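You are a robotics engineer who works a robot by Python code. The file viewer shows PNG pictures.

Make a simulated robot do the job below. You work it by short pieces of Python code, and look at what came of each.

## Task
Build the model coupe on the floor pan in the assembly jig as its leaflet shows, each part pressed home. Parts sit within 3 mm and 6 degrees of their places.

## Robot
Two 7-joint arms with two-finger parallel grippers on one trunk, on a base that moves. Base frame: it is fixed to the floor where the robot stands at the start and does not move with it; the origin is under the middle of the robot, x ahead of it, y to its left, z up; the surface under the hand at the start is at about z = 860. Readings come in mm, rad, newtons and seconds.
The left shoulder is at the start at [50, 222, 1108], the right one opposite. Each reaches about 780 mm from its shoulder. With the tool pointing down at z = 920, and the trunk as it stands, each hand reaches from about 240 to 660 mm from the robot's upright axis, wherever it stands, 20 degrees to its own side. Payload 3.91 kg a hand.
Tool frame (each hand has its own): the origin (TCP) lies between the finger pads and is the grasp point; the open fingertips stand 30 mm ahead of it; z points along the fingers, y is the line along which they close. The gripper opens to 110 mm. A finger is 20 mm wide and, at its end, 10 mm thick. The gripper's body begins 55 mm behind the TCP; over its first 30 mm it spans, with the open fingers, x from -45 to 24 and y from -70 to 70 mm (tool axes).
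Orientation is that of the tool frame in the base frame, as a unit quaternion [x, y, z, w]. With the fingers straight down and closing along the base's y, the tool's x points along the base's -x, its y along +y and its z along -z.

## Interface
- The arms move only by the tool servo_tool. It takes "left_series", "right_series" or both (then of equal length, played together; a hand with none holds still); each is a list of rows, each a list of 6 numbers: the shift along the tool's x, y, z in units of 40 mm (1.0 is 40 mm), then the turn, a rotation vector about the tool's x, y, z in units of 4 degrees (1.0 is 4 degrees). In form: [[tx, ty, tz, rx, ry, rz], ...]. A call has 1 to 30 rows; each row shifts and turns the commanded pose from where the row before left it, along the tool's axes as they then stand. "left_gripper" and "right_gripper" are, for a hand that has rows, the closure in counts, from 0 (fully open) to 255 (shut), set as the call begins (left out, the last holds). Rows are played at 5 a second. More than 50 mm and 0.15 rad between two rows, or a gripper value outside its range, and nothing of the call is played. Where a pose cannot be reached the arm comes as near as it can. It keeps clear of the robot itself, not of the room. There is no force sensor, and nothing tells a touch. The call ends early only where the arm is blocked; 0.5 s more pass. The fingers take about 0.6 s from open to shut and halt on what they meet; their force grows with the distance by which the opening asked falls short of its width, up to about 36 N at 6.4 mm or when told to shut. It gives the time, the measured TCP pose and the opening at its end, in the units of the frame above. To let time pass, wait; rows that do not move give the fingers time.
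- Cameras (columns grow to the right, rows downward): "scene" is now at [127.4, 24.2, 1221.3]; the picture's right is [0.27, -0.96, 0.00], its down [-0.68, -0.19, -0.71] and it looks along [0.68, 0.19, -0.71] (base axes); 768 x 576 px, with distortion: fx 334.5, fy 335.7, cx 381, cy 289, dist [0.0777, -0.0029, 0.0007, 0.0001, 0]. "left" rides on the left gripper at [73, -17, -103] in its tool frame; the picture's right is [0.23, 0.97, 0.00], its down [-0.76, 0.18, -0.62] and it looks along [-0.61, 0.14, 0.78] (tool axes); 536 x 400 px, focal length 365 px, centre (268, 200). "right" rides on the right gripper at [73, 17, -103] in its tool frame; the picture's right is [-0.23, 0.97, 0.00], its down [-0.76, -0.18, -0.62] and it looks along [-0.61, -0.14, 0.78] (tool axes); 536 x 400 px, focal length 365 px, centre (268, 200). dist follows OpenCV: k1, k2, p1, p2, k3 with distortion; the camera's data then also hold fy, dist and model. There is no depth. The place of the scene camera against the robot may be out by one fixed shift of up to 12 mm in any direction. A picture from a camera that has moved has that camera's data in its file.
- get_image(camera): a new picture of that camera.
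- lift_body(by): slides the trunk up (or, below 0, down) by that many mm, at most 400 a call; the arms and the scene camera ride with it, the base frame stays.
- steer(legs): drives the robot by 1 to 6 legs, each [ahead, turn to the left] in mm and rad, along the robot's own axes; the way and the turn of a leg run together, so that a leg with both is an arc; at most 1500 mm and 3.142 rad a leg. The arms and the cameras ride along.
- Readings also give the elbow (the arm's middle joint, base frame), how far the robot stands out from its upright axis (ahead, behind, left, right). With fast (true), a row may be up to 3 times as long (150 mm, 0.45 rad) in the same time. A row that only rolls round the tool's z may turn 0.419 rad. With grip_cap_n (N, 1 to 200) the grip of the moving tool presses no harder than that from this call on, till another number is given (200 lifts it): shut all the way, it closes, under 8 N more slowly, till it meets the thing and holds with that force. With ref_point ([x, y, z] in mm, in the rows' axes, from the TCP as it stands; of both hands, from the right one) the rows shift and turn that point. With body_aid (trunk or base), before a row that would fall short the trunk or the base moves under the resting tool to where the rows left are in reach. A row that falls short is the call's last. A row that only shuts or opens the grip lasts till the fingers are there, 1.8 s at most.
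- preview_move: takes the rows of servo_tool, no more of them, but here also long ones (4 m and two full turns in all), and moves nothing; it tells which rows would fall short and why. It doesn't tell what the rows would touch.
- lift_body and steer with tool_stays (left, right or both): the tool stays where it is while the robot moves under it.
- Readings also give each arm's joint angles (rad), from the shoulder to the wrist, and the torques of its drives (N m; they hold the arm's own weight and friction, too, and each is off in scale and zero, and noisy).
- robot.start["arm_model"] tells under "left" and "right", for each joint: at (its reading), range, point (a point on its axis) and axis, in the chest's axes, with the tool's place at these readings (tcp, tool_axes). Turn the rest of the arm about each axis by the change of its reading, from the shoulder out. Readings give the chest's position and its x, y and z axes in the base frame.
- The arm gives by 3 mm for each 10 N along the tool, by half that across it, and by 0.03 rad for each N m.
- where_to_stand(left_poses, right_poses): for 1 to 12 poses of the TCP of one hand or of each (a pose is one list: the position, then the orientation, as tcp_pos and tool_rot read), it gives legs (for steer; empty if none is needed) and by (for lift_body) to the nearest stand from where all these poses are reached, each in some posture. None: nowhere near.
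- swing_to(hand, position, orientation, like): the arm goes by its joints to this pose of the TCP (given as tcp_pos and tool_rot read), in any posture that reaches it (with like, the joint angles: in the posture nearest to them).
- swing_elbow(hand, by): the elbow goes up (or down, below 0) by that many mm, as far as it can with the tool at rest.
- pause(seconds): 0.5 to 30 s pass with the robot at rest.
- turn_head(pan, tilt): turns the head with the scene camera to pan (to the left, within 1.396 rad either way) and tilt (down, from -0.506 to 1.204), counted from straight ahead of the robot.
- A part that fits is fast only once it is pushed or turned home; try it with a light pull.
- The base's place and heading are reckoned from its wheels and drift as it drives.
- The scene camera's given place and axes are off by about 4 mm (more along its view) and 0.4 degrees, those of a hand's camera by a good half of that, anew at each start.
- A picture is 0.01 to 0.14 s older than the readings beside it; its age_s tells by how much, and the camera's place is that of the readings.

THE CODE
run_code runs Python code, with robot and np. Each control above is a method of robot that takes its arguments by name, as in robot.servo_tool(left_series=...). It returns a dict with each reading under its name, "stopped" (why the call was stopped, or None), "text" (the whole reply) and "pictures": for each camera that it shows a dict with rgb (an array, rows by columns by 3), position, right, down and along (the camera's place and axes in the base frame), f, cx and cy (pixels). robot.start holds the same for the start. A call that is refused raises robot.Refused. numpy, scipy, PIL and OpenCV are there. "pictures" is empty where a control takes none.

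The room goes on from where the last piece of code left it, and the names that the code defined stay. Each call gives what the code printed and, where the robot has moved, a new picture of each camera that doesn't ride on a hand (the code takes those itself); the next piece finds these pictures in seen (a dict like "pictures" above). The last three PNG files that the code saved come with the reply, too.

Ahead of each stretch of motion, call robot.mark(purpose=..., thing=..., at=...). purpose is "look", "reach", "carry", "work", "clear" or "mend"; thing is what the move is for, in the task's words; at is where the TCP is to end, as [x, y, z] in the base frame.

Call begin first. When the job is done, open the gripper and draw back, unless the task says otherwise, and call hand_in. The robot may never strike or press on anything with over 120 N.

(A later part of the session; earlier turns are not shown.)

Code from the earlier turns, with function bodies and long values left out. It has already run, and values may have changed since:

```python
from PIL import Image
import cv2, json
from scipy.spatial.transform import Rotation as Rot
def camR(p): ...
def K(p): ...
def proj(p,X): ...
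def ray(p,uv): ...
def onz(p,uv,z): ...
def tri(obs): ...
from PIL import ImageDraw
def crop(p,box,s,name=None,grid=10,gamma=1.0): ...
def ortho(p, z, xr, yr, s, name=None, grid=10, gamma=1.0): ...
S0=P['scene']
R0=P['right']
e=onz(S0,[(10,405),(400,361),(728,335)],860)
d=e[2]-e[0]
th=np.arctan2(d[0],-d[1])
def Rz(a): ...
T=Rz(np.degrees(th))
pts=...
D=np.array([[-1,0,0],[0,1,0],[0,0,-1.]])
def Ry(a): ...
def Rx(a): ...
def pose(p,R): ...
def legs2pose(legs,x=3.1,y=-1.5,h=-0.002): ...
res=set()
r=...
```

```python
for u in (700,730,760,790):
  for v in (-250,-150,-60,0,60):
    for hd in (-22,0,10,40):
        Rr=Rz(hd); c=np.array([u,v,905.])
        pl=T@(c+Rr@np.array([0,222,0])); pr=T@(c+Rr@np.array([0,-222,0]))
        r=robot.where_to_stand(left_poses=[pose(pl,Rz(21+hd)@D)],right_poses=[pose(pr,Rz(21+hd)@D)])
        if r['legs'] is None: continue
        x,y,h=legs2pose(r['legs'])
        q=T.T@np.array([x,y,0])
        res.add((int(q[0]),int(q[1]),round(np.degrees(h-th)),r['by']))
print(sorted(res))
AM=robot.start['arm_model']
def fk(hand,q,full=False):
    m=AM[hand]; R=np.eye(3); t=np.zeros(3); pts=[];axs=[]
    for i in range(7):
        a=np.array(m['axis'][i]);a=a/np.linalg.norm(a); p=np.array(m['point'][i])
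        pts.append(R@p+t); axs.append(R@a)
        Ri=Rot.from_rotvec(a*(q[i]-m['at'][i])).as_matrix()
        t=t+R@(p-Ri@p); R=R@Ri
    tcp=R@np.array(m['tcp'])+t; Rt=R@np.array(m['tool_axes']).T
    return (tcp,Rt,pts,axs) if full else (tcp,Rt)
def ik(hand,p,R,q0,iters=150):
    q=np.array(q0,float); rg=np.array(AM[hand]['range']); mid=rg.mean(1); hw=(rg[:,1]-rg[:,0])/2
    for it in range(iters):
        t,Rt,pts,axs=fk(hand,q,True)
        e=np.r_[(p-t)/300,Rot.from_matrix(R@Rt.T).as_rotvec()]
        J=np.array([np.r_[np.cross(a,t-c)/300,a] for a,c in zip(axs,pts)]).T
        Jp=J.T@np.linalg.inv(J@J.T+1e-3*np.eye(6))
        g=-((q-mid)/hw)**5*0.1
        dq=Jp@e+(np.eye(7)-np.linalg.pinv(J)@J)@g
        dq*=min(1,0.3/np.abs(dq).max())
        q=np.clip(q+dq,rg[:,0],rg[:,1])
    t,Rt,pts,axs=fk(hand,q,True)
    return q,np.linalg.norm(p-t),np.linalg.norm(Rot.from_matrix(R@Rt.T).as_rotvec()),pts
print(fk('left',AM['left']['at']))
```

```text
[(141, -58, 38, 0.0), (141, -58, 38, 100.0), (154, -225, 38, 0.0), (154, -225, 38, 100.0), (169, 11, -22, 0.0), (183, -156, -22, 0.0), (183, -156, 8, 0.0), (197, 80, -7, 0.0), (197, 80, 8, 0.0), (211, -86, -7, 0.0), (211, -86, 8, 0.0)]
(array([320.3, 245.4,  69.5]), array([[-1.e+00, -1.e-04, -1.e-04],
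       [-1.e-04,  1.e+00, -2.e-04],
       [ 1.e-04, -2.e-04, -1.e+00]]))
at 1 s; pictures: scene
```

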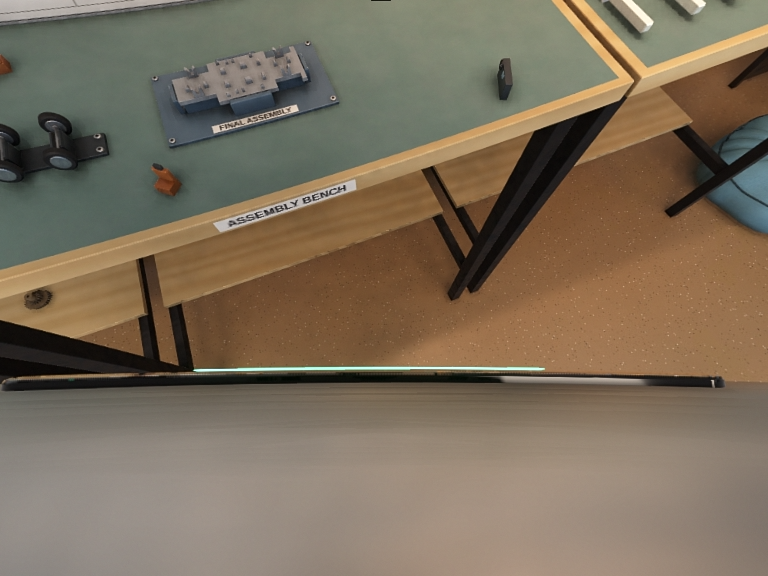

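```python
def test(hand,c,hd,z0,pt,yaw,tilt=0,tdir=0):
    Rr=Rz(hd); p=Rr.T@(np.array(pt,float)-np.array([c[0],c[1],z0]))
    R=Rr.T@Rz(tdir)@Ry(-tilt)@Rz(-tdir)@Rz(yaw)@D
    best=None
    seeds=[AM[hand]['at'],[0.6,0.8,0.0,1.2,0,0.8,0],[0.6,0.8,1.0 if hand=='left' else -1.0,1.2,0,1.2,0]]
    for s in seeds:
        q,ep,er,pts=ik(hand,p,R,s,80)
        rg=np.array(AM[hand]['range']); mg=np.minimum(q-rg[:,0],rg[:,1]-q).min()
        sc=ep+er*200-mg
        if best is None or sc<best[0]: best=(sc,ep,er,mg,q,pts[3][2]+z0)
    return 'ok m%.2f elz%d'%(best[3],best[5]) if best[1]<1 and best[2]<0.01 else 'NO %d %.2f'%(best[1],best[2])
c=(155,-63)
for hd in (0,30,45,60):
    print('heading',hd)
    for nm,hand,pt,yaw,tilt in [('ax','left',(507,248,920),90,0),('ax','left',(507,248,920),-90,0),('jigL','left',(530,-70,920),90,0),('jigL','left',(530,-70,920),-90,0),('jigL0','left',(530,-70,920),0,0),('seatA','left',(414,95,900),0,0),('bench','left',(652,258,900),0,0),('benchR','right',(652,258,900),0,0),('jigR','right',(530,20,920),90,0),('jigR','right',(530,20,920),-90,0),('dash','right',(409,-340,900),0,0),('batt','right',(861,-240,900),0,0),('eng','right',(833,-368,900),0,0),('seatB','right',(940,-248,900),0,0),('seatB15','right',(940,-248,900),0,15)]:
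        print('  ',nm,hand,yaw,test(hand,c,hd,1107,pt,yaw,tilt))
```

```text
heading 0
   ax left 90 ok m0.37 elz1238
   ax left -90 ok m0.37 elz1239
   jigL left 90 ok m0.58 elz1148
   jigL left -90 NO 113 0.35
   jigL0 left 0 ok m0.54 elz1137
   seatA left 0 ok m0.00 elz1248
   bench left 0 ok m0.38 elz1075
   benchR right 0 NO 264 0.43
   jigR right 90 ok m0.41 elz1127
   jigR right -90 ok m0.40 elz1147
   dash right 0 NO 7 0.03
   batt right 0 NO 58 0.10
   eng right 0 NO 45 0.05
   seatB right 0 NO 141 0.09
   seatB15 right 0 NO 83 0.13
heading 30
   ax left 90 ok m0.50 elz1127
   ax left -90 ok m0.51 elz1128
   jigL left 90 ok m0.02 elz1136
   jigL left -90 ok m0.03 elz1121
   jigL0 left 0 ok m0.03 elz1116
   seatA left 0 ok m0.44 elz1119
   bench left 0 ok m0.31 elz1075
   benchR right 0 NO 11 0.01
   jigR right 90 ok m0.44 elz1149
   jigR right -90 ok m0.44 elz1141
   dash right 0 NO 84 0.08
   batt right 0 ok m0.39 elz1079
   eng right 0 ok m0.14 elz1169
   seatB right 0 NO 43 0.02
   seatB15 right 0 ok m0.36 elz1078
heading 45
   ax left 90 ok m0.50 elz1130
   ax left -90 ok m0.50 elz1138
   jigL left 90 NO 120 0.23
   jigL left -90 NO 120 0.23
   jigL0 left 0 NO 120 0.23
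   seatA left 0 ok m0.43 elz1120
   bench left 0 NO 97 0.15
   benchR right 0 ok m0.51 elz1110
   jigR right 90 ok m0.21 elz1114
   jigR right -90 ok m0.21 elz1119
   dash right 0 NO 58 0.11
   batt right 0 ok m0.48 elz1166
   eng right 0 ok m0.30 elz1055
   seatB right 0 NO 9 0.02
   seatB15 right 0 ok m0.52 elz1045
heading 60
   ax left 90 ok m0.10 elz1121
   ax left -90 ok m0.10 elz1127
   jigL left 90 NO 217 0.42
   jigL left -90 NO 218 0.42
   jigL0 left 0 NO 217 0.42
   seatA left 0 ok m0.17 elz1115
   bench left 0 NO 198 0.31
   benchR right 0 ok m0.52 elz1113
   jigR right 90 NO 1 0.00
   jigR right -90 NO 1 0.00
   dash right 0 NO 8 0.02
   batt right 0 ok m0.25 elz1141
   eng right 0 ok m0.10 elz1005
   seatB right 0 ok m0.21 elz1125
   seatB15 right 0 ok m0.46 elz1026
at 1 s; pictures: none, as the robot has not moved
```

```python
robot.mark(purpose='look',thing='leaflet and parts',at=[402.6,17.6,1117.6])
r=robot.turn_head(pan=0.35,tilt=0.62)
robot.mark(purpose='reach',thing='axle (drive up to the assembly bench)',at=[566,17.6,1117.6])
r=robot.steer(legs=[[163,0]])
print(r['text'])
S2=robot.get_image(camera='scene')['pictures']['scene']
L2=robot.get_image(camera='left')['pictures']['left']
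R2=robot.get_image(camera='right')['pictures']['right']
Image.fromarray(L2['rgb'][::-1,::-1]).resize((1072,800),Image.LANCZOS).save('l.png')
Image.fromarray(R2['rgb'][::-1,::-1]).resize((1072,800),Image.LANCZOS).save('r.png')
```

```text
clock: 4.3
left_tcp_pos: [484.8, 244.2, 1178.4]
left_tool_rot: [0.001, 1.0, 0.0, 0.0]
left_finger_gap: 110.2
left_joint angles: [-0.129, 2.374, 0.672, 1.89, -0.672, 1.658, -2.44]
left_joint torques: [5.84, 4.28, 3.36, -4.3, 0.0, -0.06, 0.0]
left_elbow: [251.8, 418.8, 1326.4]
right_tcp_pos: [564.6, 17.7, 1118.6]
right_tool_rot: [0.0, 1.0, -0.001, -0.001]
right_finger_gap: 110.0
right_joint angles: [1.841, 0.119, -1.237, 1.414, -1.344, 1.963, -1.756]
right_joint torques: [9.43, 0.81, 7.34, 0.6, -0.16, -0.11, -0.24]
right_elbow: [495.1, -239.7, 1192.7]
trunk travel left (down, up): [-350.0, 132.0]
robot x, y, heading: [157.5, 1.1, -0.002]
stands out: [448.0, 293.0, 495.0, 304.0]
chest position: [162.2, 0.4, 1107.3]
chest axes: [[1.0, -0.0019, -0.0004], [0.0019, 1.0, 0.0], [0.0004, 0.0, 1.0]]
head pan, tilt: [0.353, 0.62]
at 4 s; pictures: scene, l.png, r.png
```

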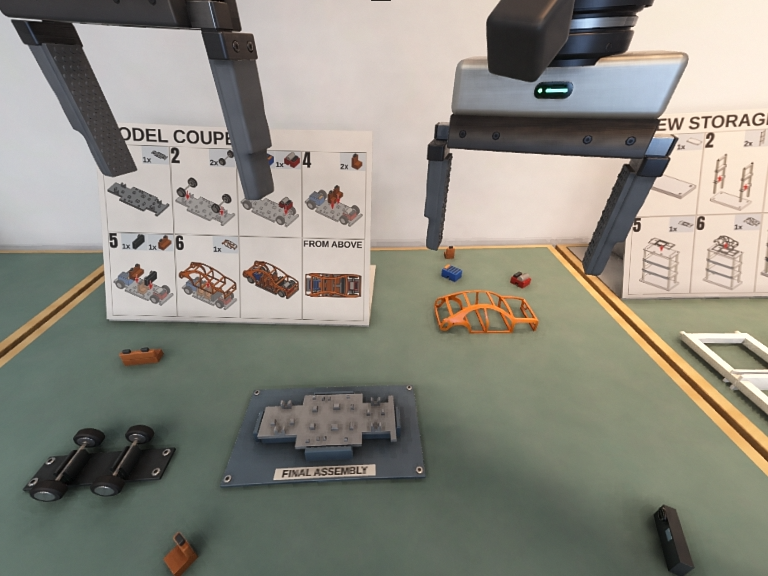

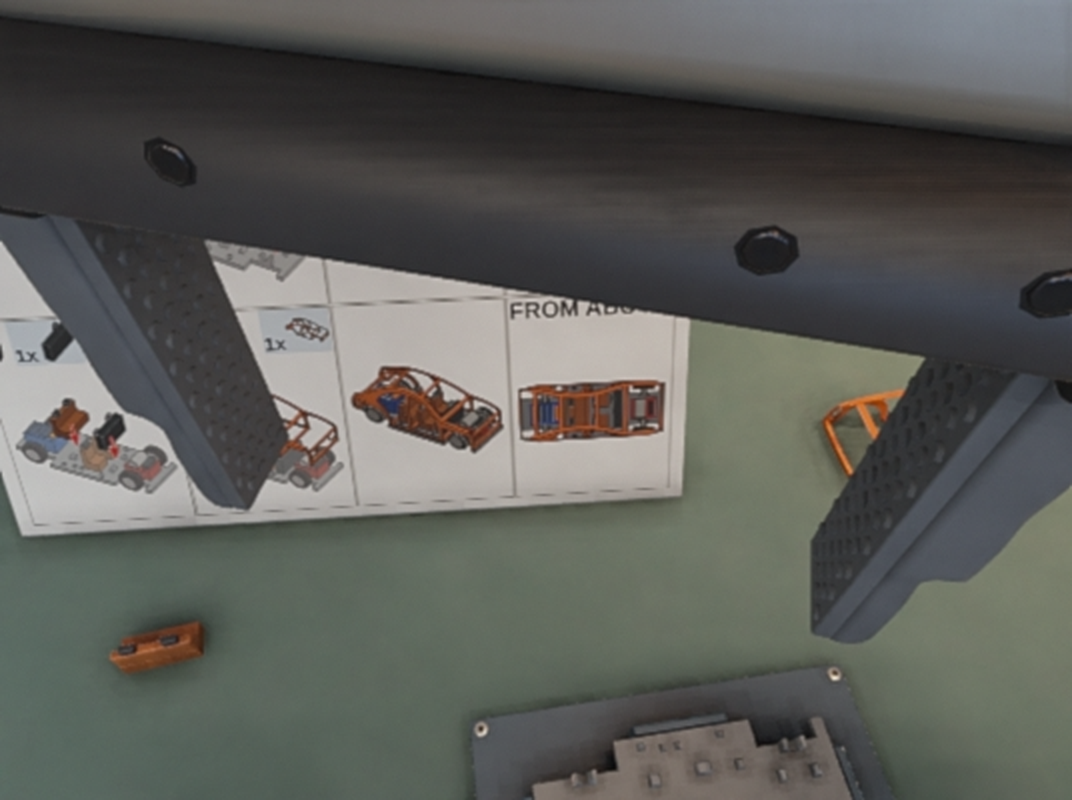

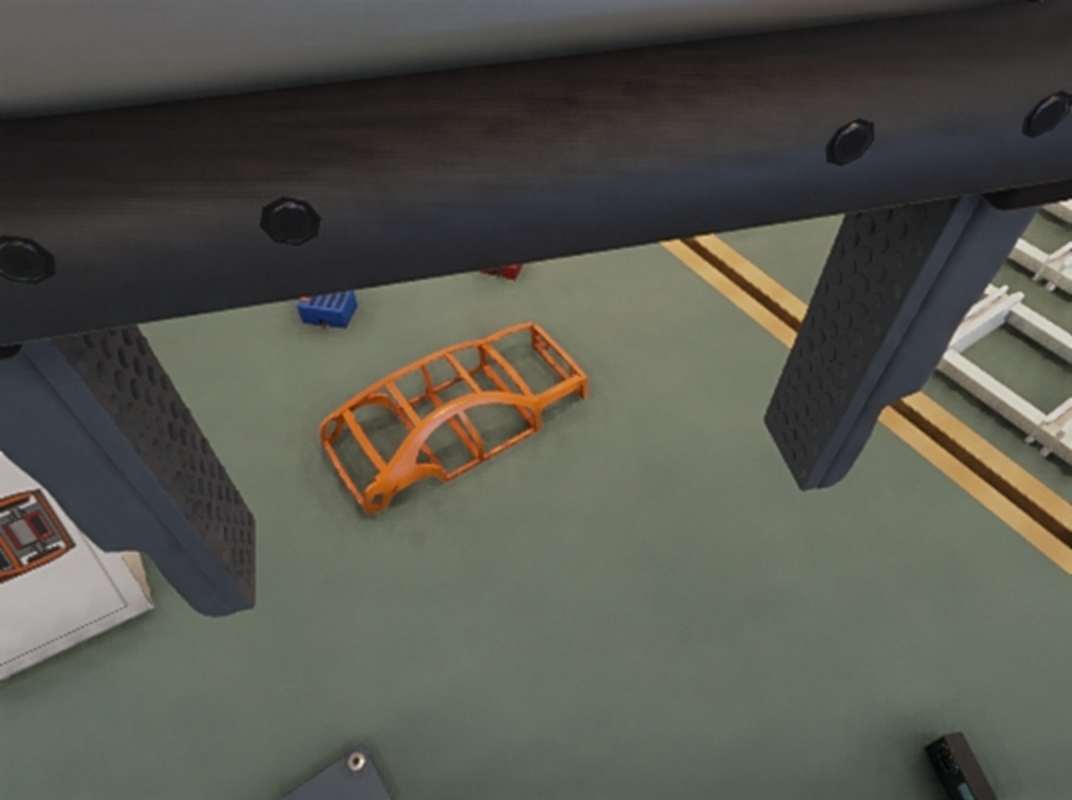

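```python
def crop2(p,box,s,name,gamma=1.0):
    im=Image.fromarray(p['rgb']).crop(box); im=im.resize((int(im.width*s),int(im.height*s)),Image.LANCZOS)
    if gamma!=1: im=Image.fromarray((255*(np.array(im)/255.)**gamma).astype(np.uint8))
    im.save(name)
crop2(S2,(100,140,245,235),10,'a.png')
crop2(S2,(235,145,370,235),11,'b.png')
crop2(S2,(105,230,370,320),6,'c.png')
```

```text
at 4 s; pictures: a.png, b.png, c.png
```

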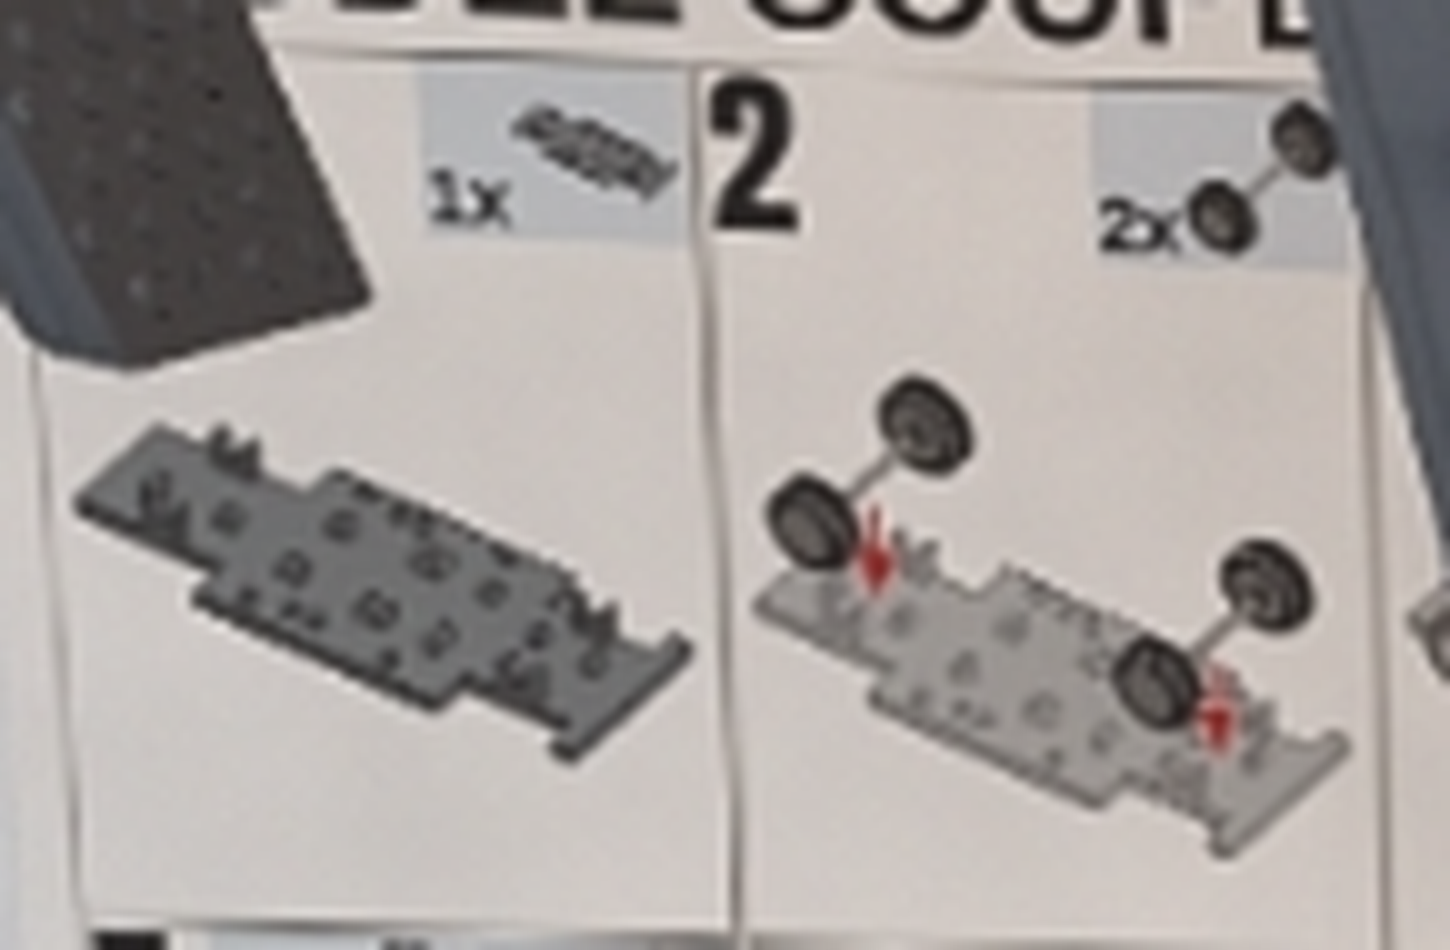

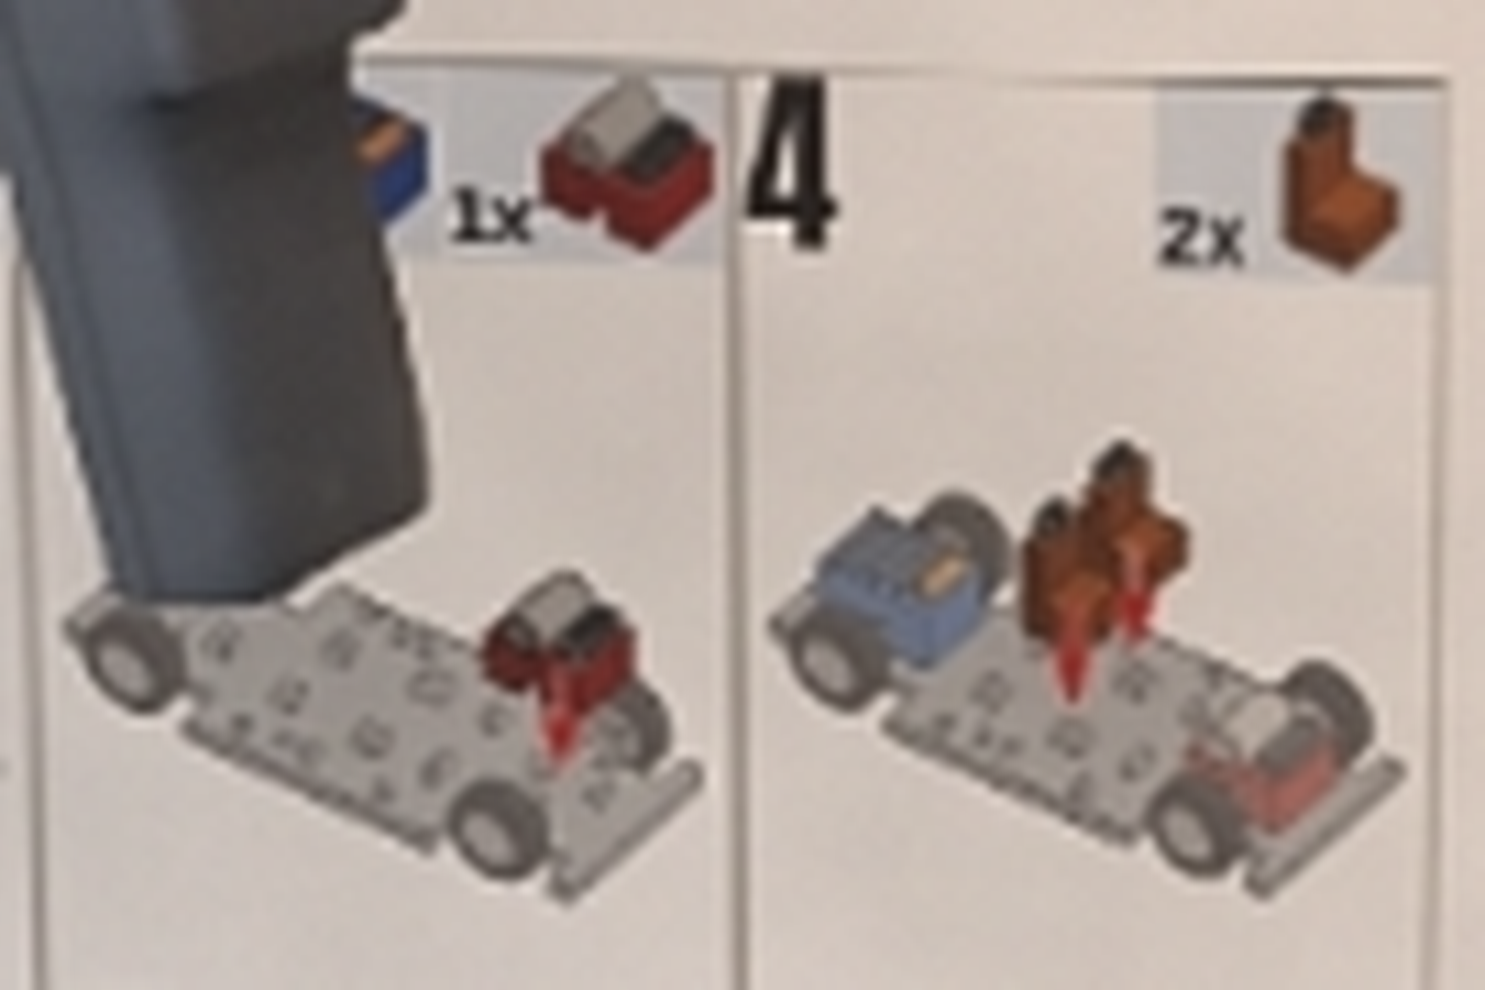

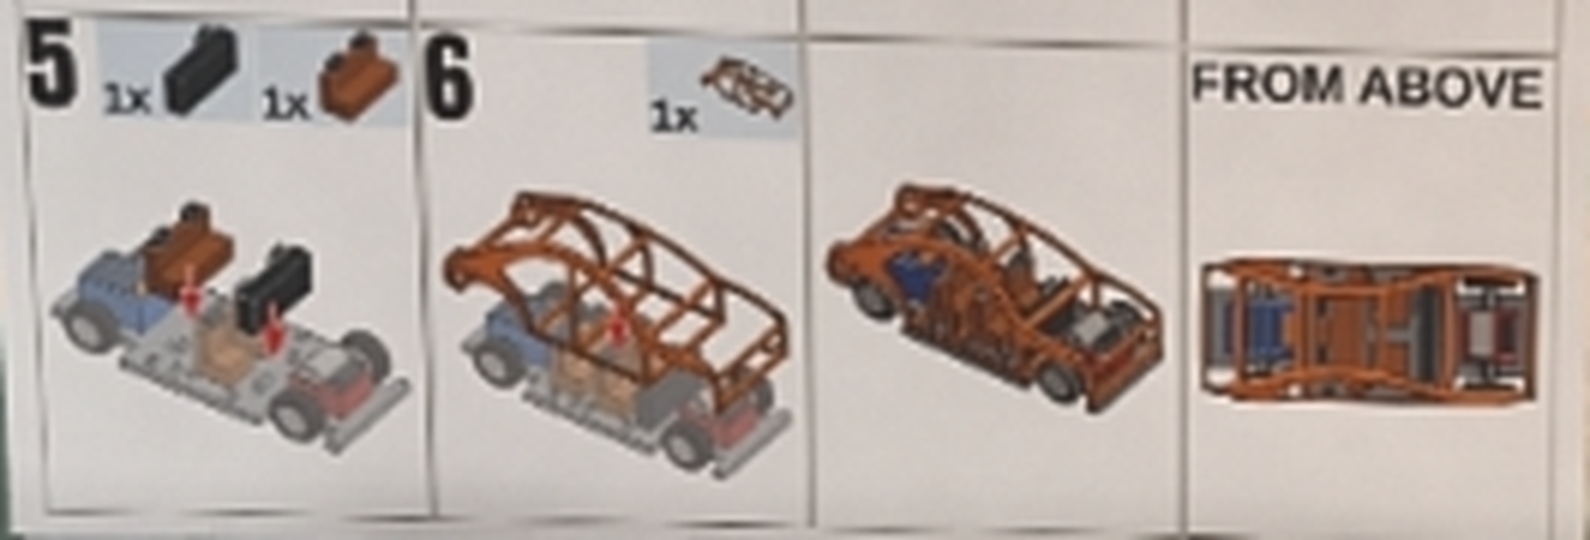

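```python
crop(S2,(420,235,550,345),10,'a.png')
crop(S2,(215,375,435,495),7,'b.png')
ims=[crop(S2,(640,495,710,576),8,gamma=0.55),crop(S2,(150,515,215,576),8),crop(S2,(110,335,175,375),8)]
W=Image.new('RGB',(1100,850)); W.paste(ims[0],(0,0)); W.paste(ims[1],(570,0)); W.paste(ims[2],(570,500)); W.save('c.png')
```

```text
at 4 s; pictures: a.png, b.png, c.png
```

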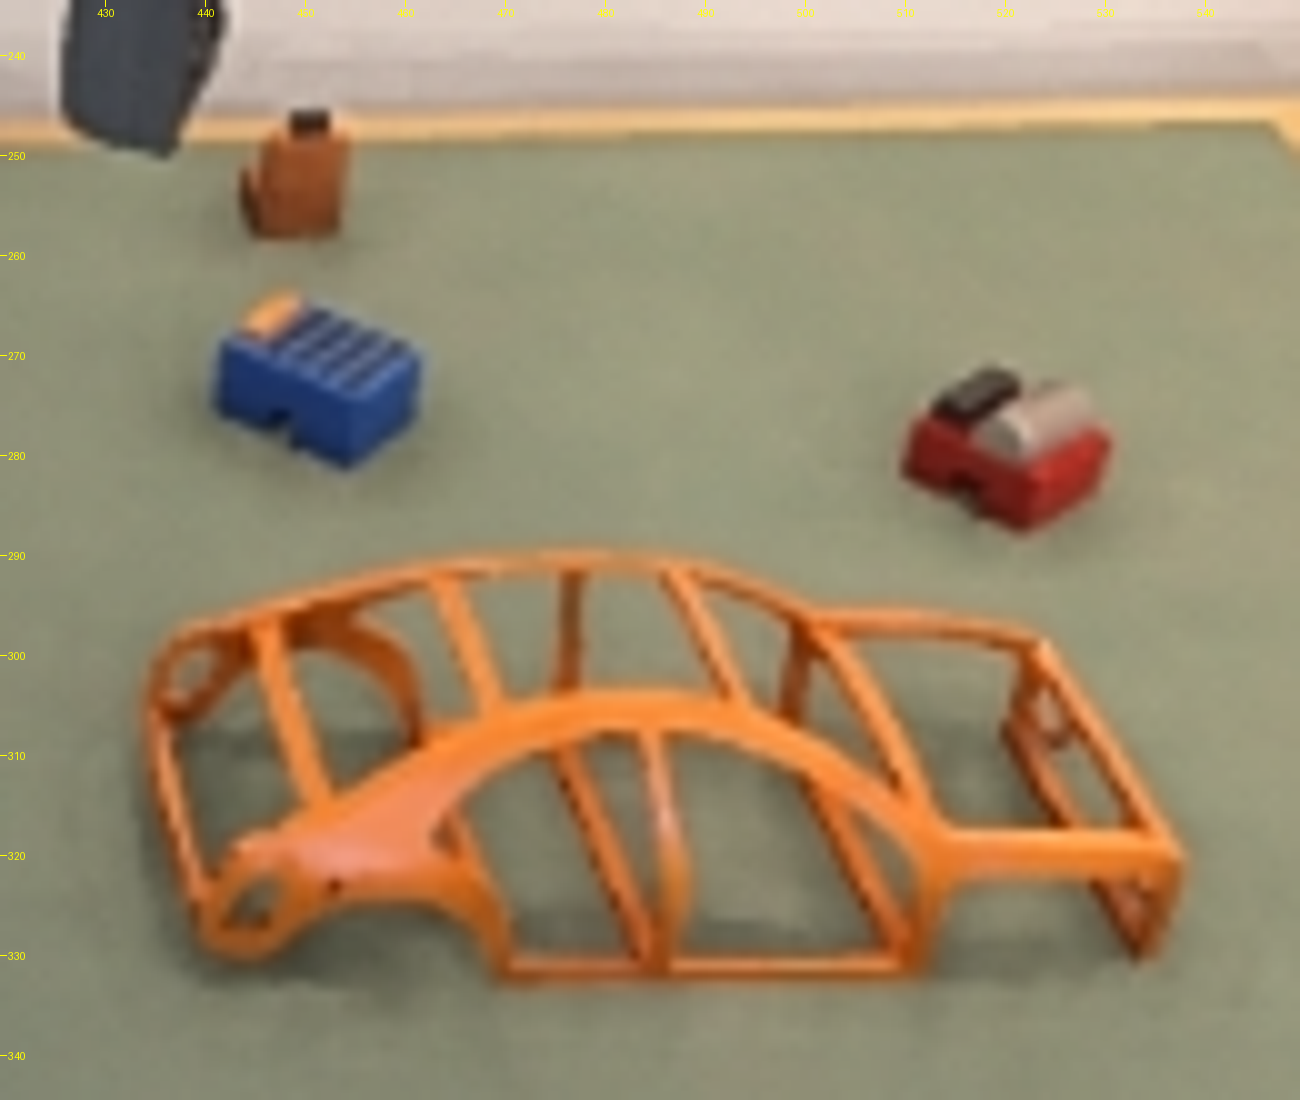

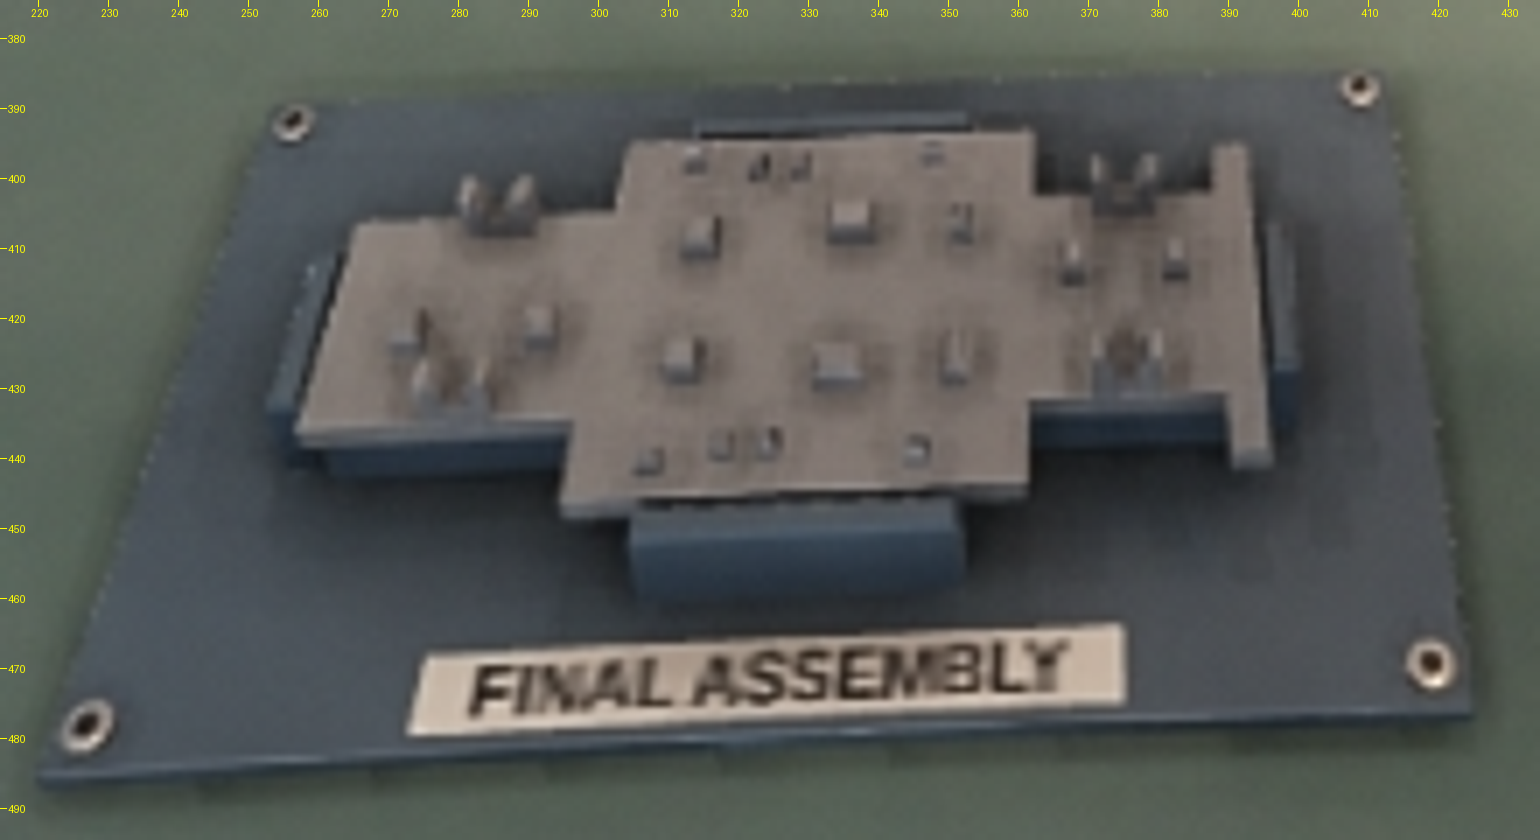

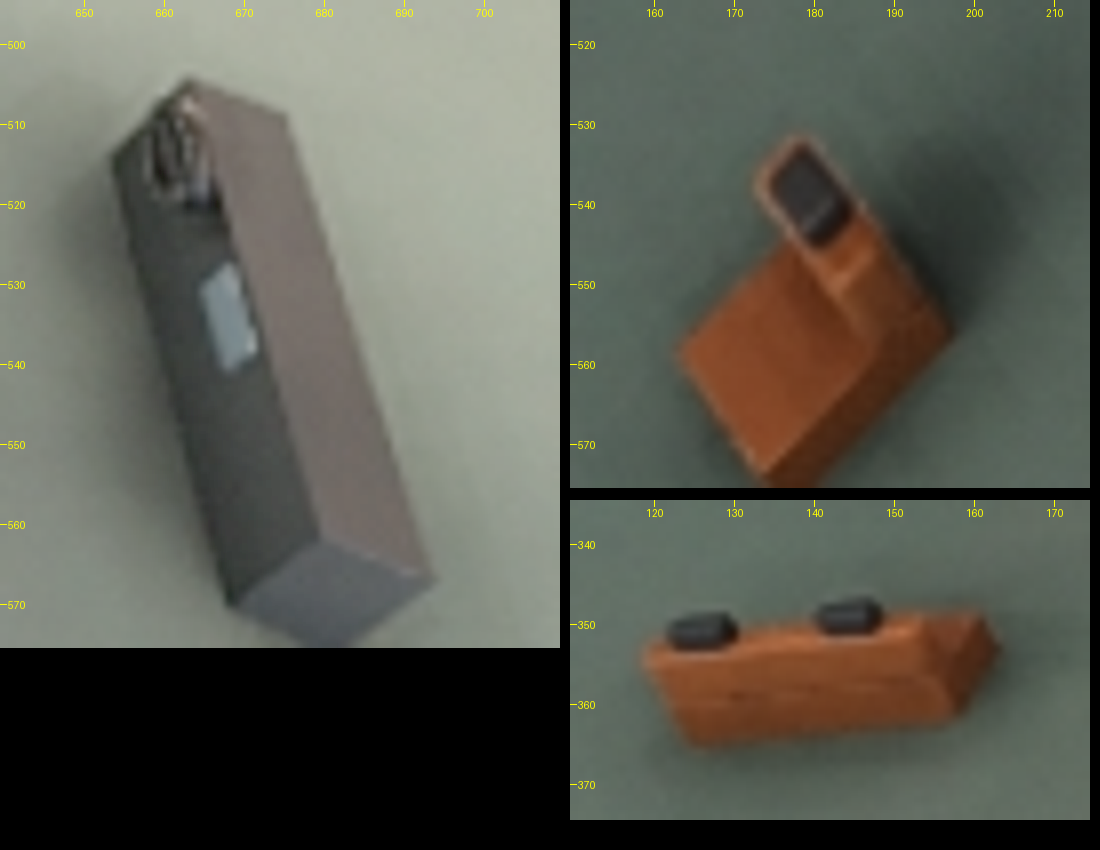

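```python
robot.mark(purpose='reach',thing='axle',at=[352,355,1118])
r=robot.steer(legs=[[0,float(np.radians(61.8))]])
r=robot.turn_head(pan=-0.62,tilt=0.78)
print(r['text'])
LOG=[]
def snap(cam='right',tag=''):
    r=robot.get_image(camera=cam); p=dict(r['pictures'][cam]); p['tag']=tag; p['cam']=cam
    p['rd']={k:v for k,v in r.items() if k not in('pictures','text')}
    LOG.append(p); return p
S3=snap('scene'); R3=snap('right'); L3=snap('left')
print(R3['rd'])
def show(p,name,s=2,flip=True,gamma=1.0):
    a=p['rgb'][::-1,::-1] if flip else p['rgb']
    if gamma!=1: a=(255*(a/255.)**gamma).astype(np.uint8)
    Image.fromarray(np.ascontiguousarray(a)).resize((int(a.shape[1]*s),int(a.shape[0]*s)),Image.LANCZOS).save(name)
show(R3,'r.png')
for p in (R0,R2,R3): print(p['position'],camR(p))
```

```text
clock: 9.2
left_tcp_pos: [95.9, 398.8, 1176.7]
left_tool_rot: [-0.515, 0.857, 0.0, 0.0]
left_finger_gap: 110.2
left_joint angles: [-0.129, 2.372, 0.672, 1.89, -0.672, 1.658, -2.44]
left_joint torques: [5.73, 4.7, 3.29, -4.23, 0.03, -0.05, -0.01]
left_elbow: [-165.4, 283.0, 1326.3]
right_tcp_pos: [335.3, 364.7, 1117.1]
right_tool_rot: [-0.514, 0.858, 0.0, 0.0]
right_finger_gap: 110.0
right_joint angles: [1.841, 0.119, -1.237, 1.412, -1.344, 1.963, -1.758]
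right_joint torques: [9.5, 0.66, 7.64, 0.63, -0.16, -0.11, -0.2]
right_elbow: [527.5, 183.4, 1195.4]
trunk travel left (down, up): [-350.0, 132.0]
robot x, y, heading: [160.6, 1.8, 1.077]
stands out: [448.0, 293.0, 495.0, 304.0]
chest position: [162.1, 0.5, 1107.3]
chest axes: [[0.4693, 0.883, 0.0], [-0.883, 0.4693, 0.0], [0.0, 0.0, 1.0]]
head pan, tilt: [-0.62, 0.782]
{'stopped': None, 'taken': ''}
[ 330.7   34.6 1222. ] [[ 2.283e-01  9.736e-01 -7.000e-04]
 [ 7.614e-01 -1.781e-01  6.233e-01]
 [ 6.067e-01 -1.429e-01 -7.820e-01]]
[ 491.5   34.7 1220.7] [[ 0.2289  0.9735 -0.001 ]
 [ 0.7622 -0.1786  0.6222]
 [ 0.6055 -0.1431 -0.7828]]
[ 286.4  309.2 1221.1] [[-0.7519  0.6593 -0.    ]
 [ 0.5156  0.5881  0.6232]
 [ 0.4109  0.4685 -0.7821]]
at 9 s; pictures: scene, r.png
```

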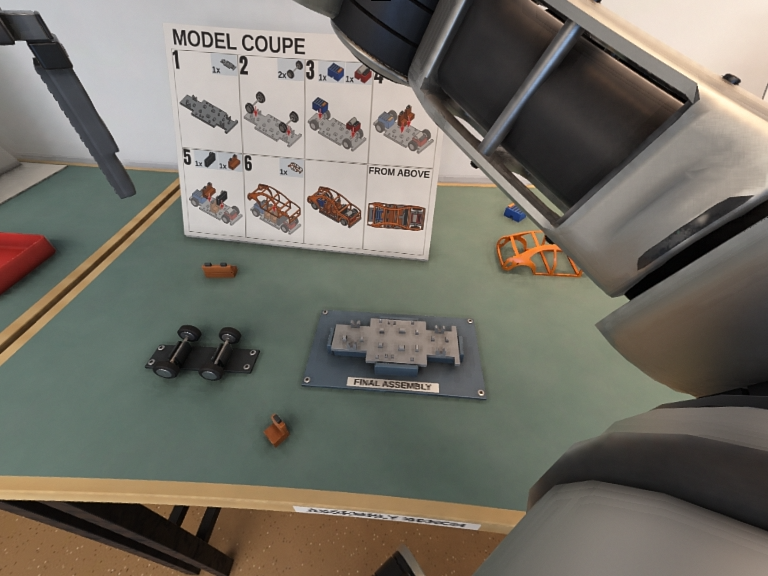

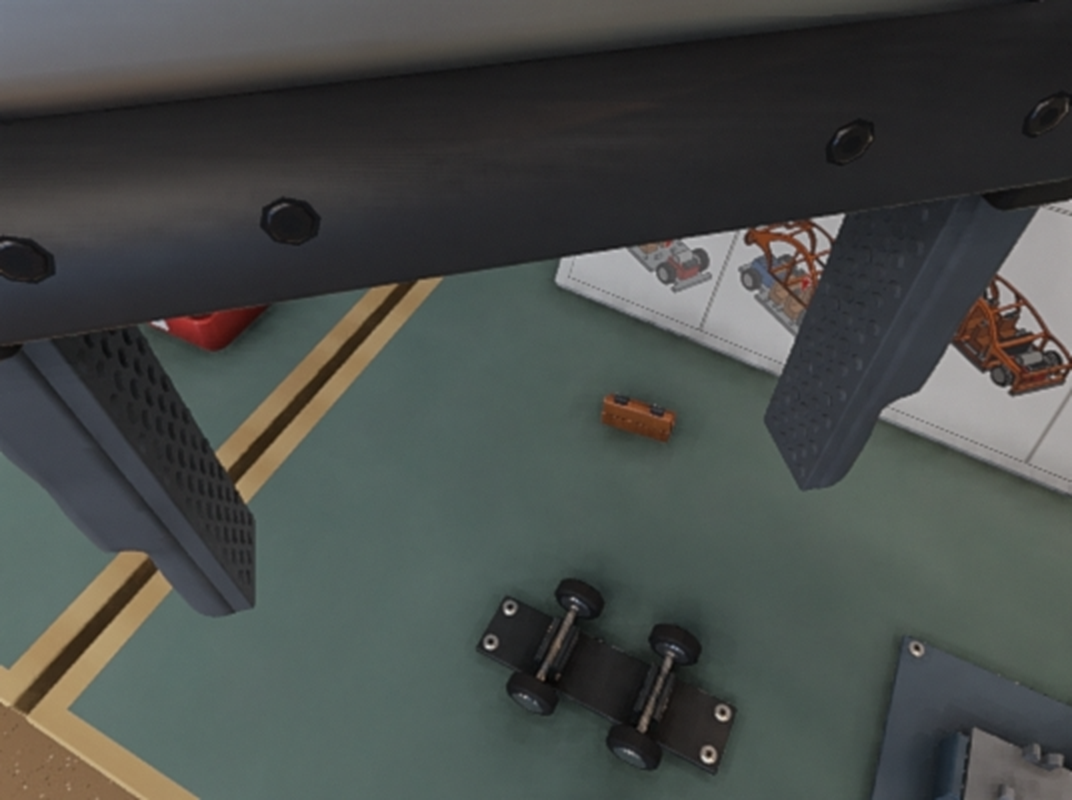

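```python
def RT(r,h='right'): return np.array(r[h+'_tcp_pos'],float),Rot.from_quat(r[h+'_tool_rot']).as_matrix()
for rr,p in ((robot.start,R0),(r,R3)):
    t,R=RT(rr); print(R.T@(p['position']-t), (camR(p)@R).round(4))
print(repr(r['right_tool_rot']),repr(r['right_tcp_pos']))
def rectify(p,quad,size,name,gamma=1.0):
    src=np.float32(quad); W,H=size
    M=cv2.getPerspectiveTransform(np.float32([[0,0],[W,0],[W,H],[0,H]]),src)
    a=cv2.warpPerspective(p['rgb'],M,(W,H),flags=cv2.INTER_LANCZOS4|cv2.WARP_INVERSE_MAP)
    if gamma!=1: a=(255*(a/255.)**gamma).astype(np.uint8)
    Image.fromarray(a).save(name); return a
crop(S3,(360,190,432,240),20,'a.png',gamma=0.8)
crop(S3,(300,55,440,160),10,'b.png')
crop(R3,(160,5,305,120),9,'c.png',gamma=0.6)
```

```text
[  72.10868978   16.79131022 -104.28978262] [[-0.2283  0.9736 -0.0017]
 [-0.7602 -0.1793 -0.6245]
 [-0.6083 -0.1413  0.7811]]
[  72.00564517   16.93065456 -104.        ] [[-0.2266  0.974   0.    ]
 [-0.7618 -0.1771 -0.6232]
 [-0.6069 -0.1413  0.7821]]
[-0.514, 0.858, 0.0, 0.0] [335.3, 364.7, 1117.1]
at 9 s; pictures: a.png, b.png, c.png
```

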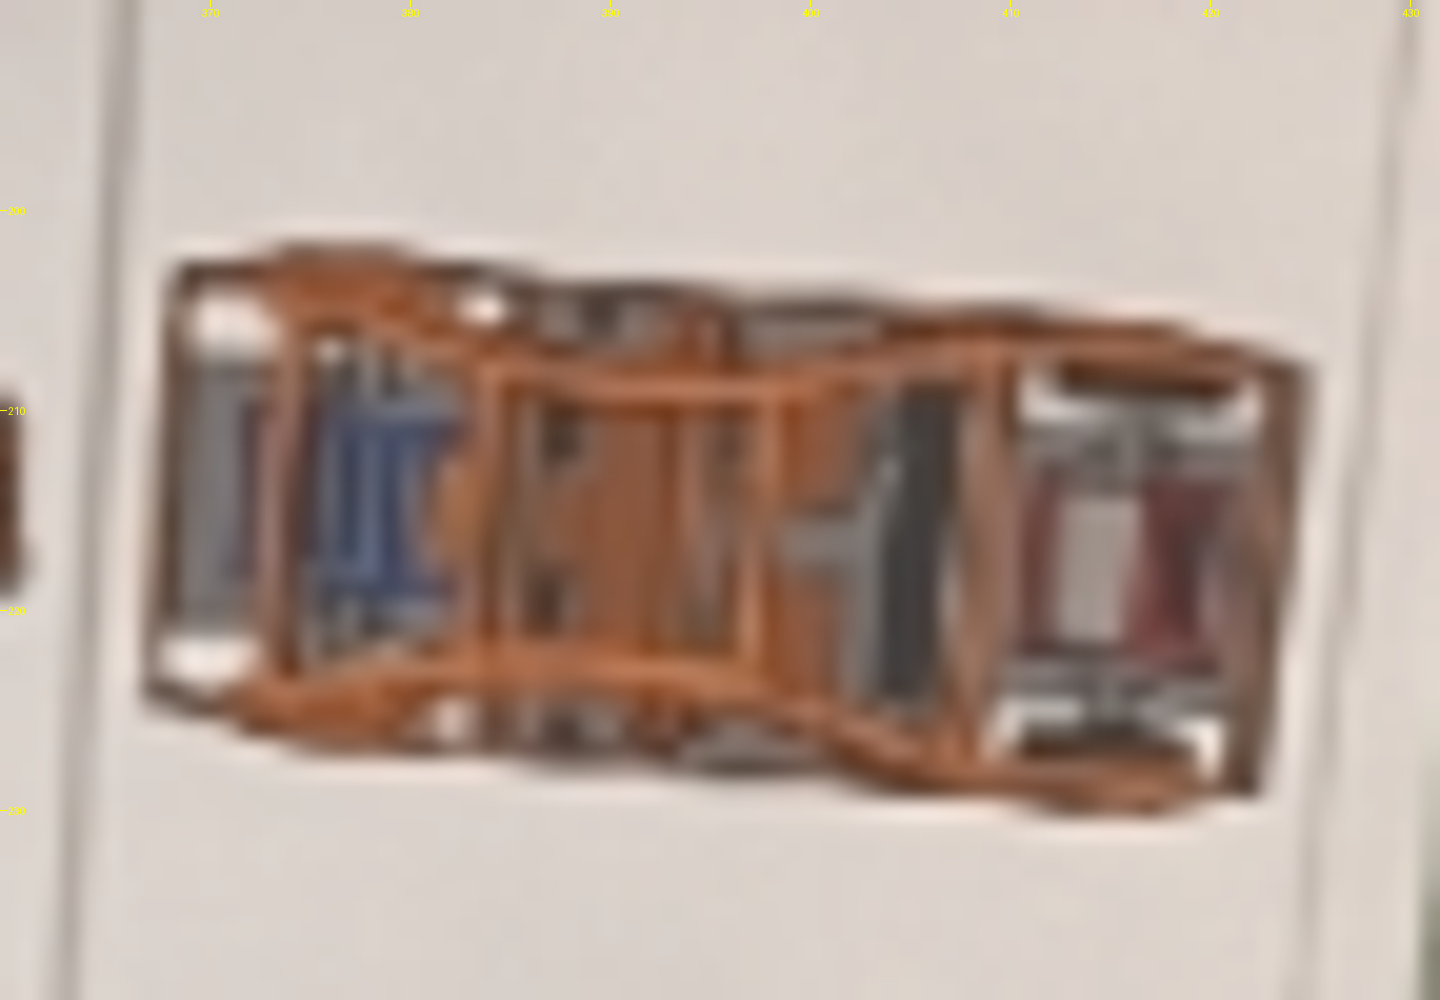

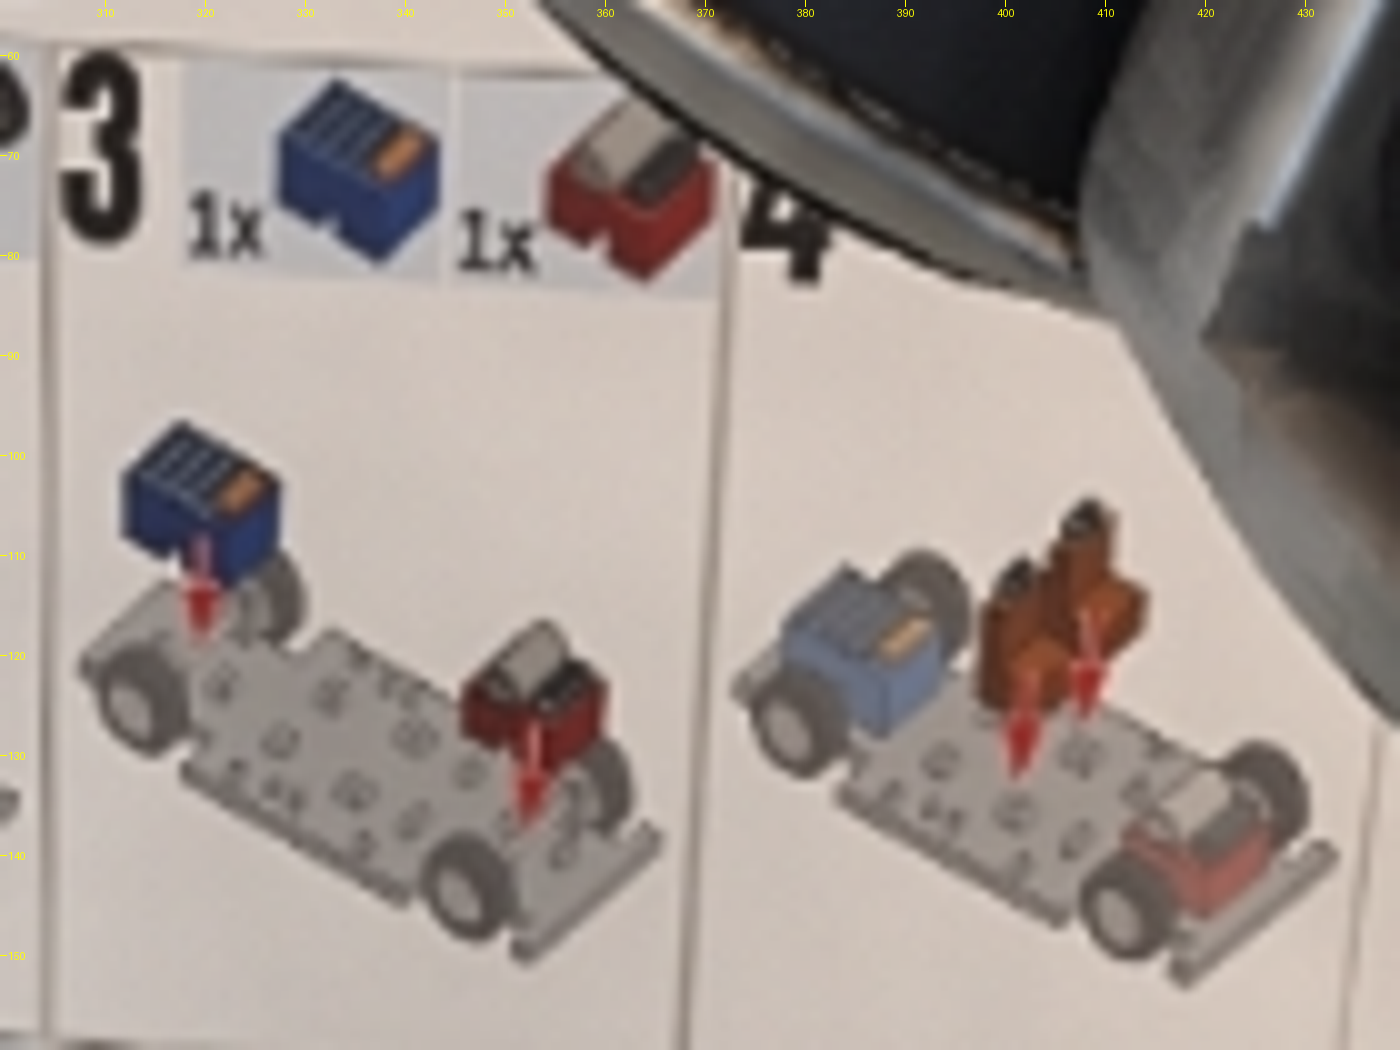

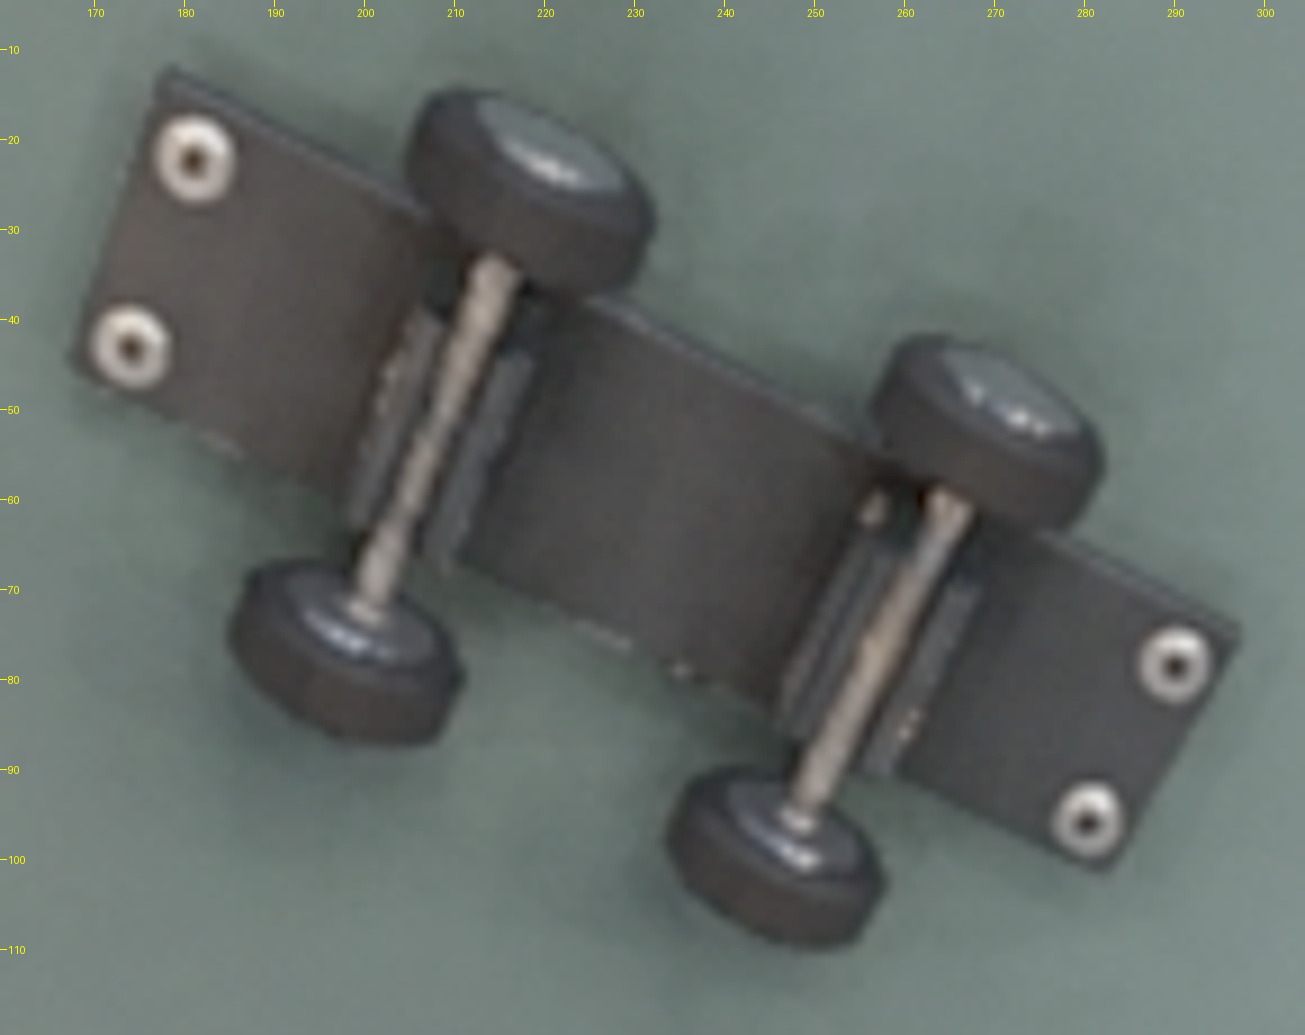

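```python
CT0=np.array([72.0,16.93,-104.0]); CR0=np.array([[-0.2266,0.974,0],[-0.7618,-0.1771,-0.6232],[-0.6069,-0.1413,0.7821]])
U,_,Vt=np.linalg.svd(CR0); CR0=U@Vt
def toolcam(p,ct=None,cr=None):
    ct=CT0 if ct is None else ct; cr=CR0 if cr is None else cr
    q=dict(p); q['position']=ct; q['right'],q['down'],q['along']=cr; return q
def overlay(p,box,s,name,segs=(),pts=(),gamma=1.0,grid=10,col='lime',flip=False):
    im=crop(p,box,s,None,grid,gamma); d=ImageDraw.Draw(im)
    f=lambda X:[((u-box[0]+.5)*s,(v-box[1]+.5)*s) for u,v in proj(p,X)]
    for sg in segs: d.line(f(sg),fill=col,width=1)
    if len(pts):
        for x,y in f(pts): d.ellipse([x-2,y-2,x+2,y+2],outline='red')
    if name: im.save(name)
    return im
def boxsegs(lo,hi,R=np.eye(3),t=np.zeros(3)):
    c=np.array([[x,y,z] for x in (lo[0],hi[0]) for y in (lo[1],hi[1]) for z in (lo[2],hi[2])],float)@R.T+t
    return [c[[i,j]] for i in range(8) for j in range(i+1,8) if bin(i^j).count('1')==1]
q=toolcam(R3)
sg=boxsegs((-10,55,-40),(10,65,30))+boxsegs((-10,-65,-40),(10,-55,30))
overlay(q,(20,135,180,305),7,'a.png',sg,gamma=0.7)
overlay(q,(390,80,536,250),7,'b.png',sg,gamma=0.7)
crop(S3,(135,315,270,390),10,'c.png',gamma=0.6)
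```

```text
at 9 s; pictures: a.png, b.png, c.png
```

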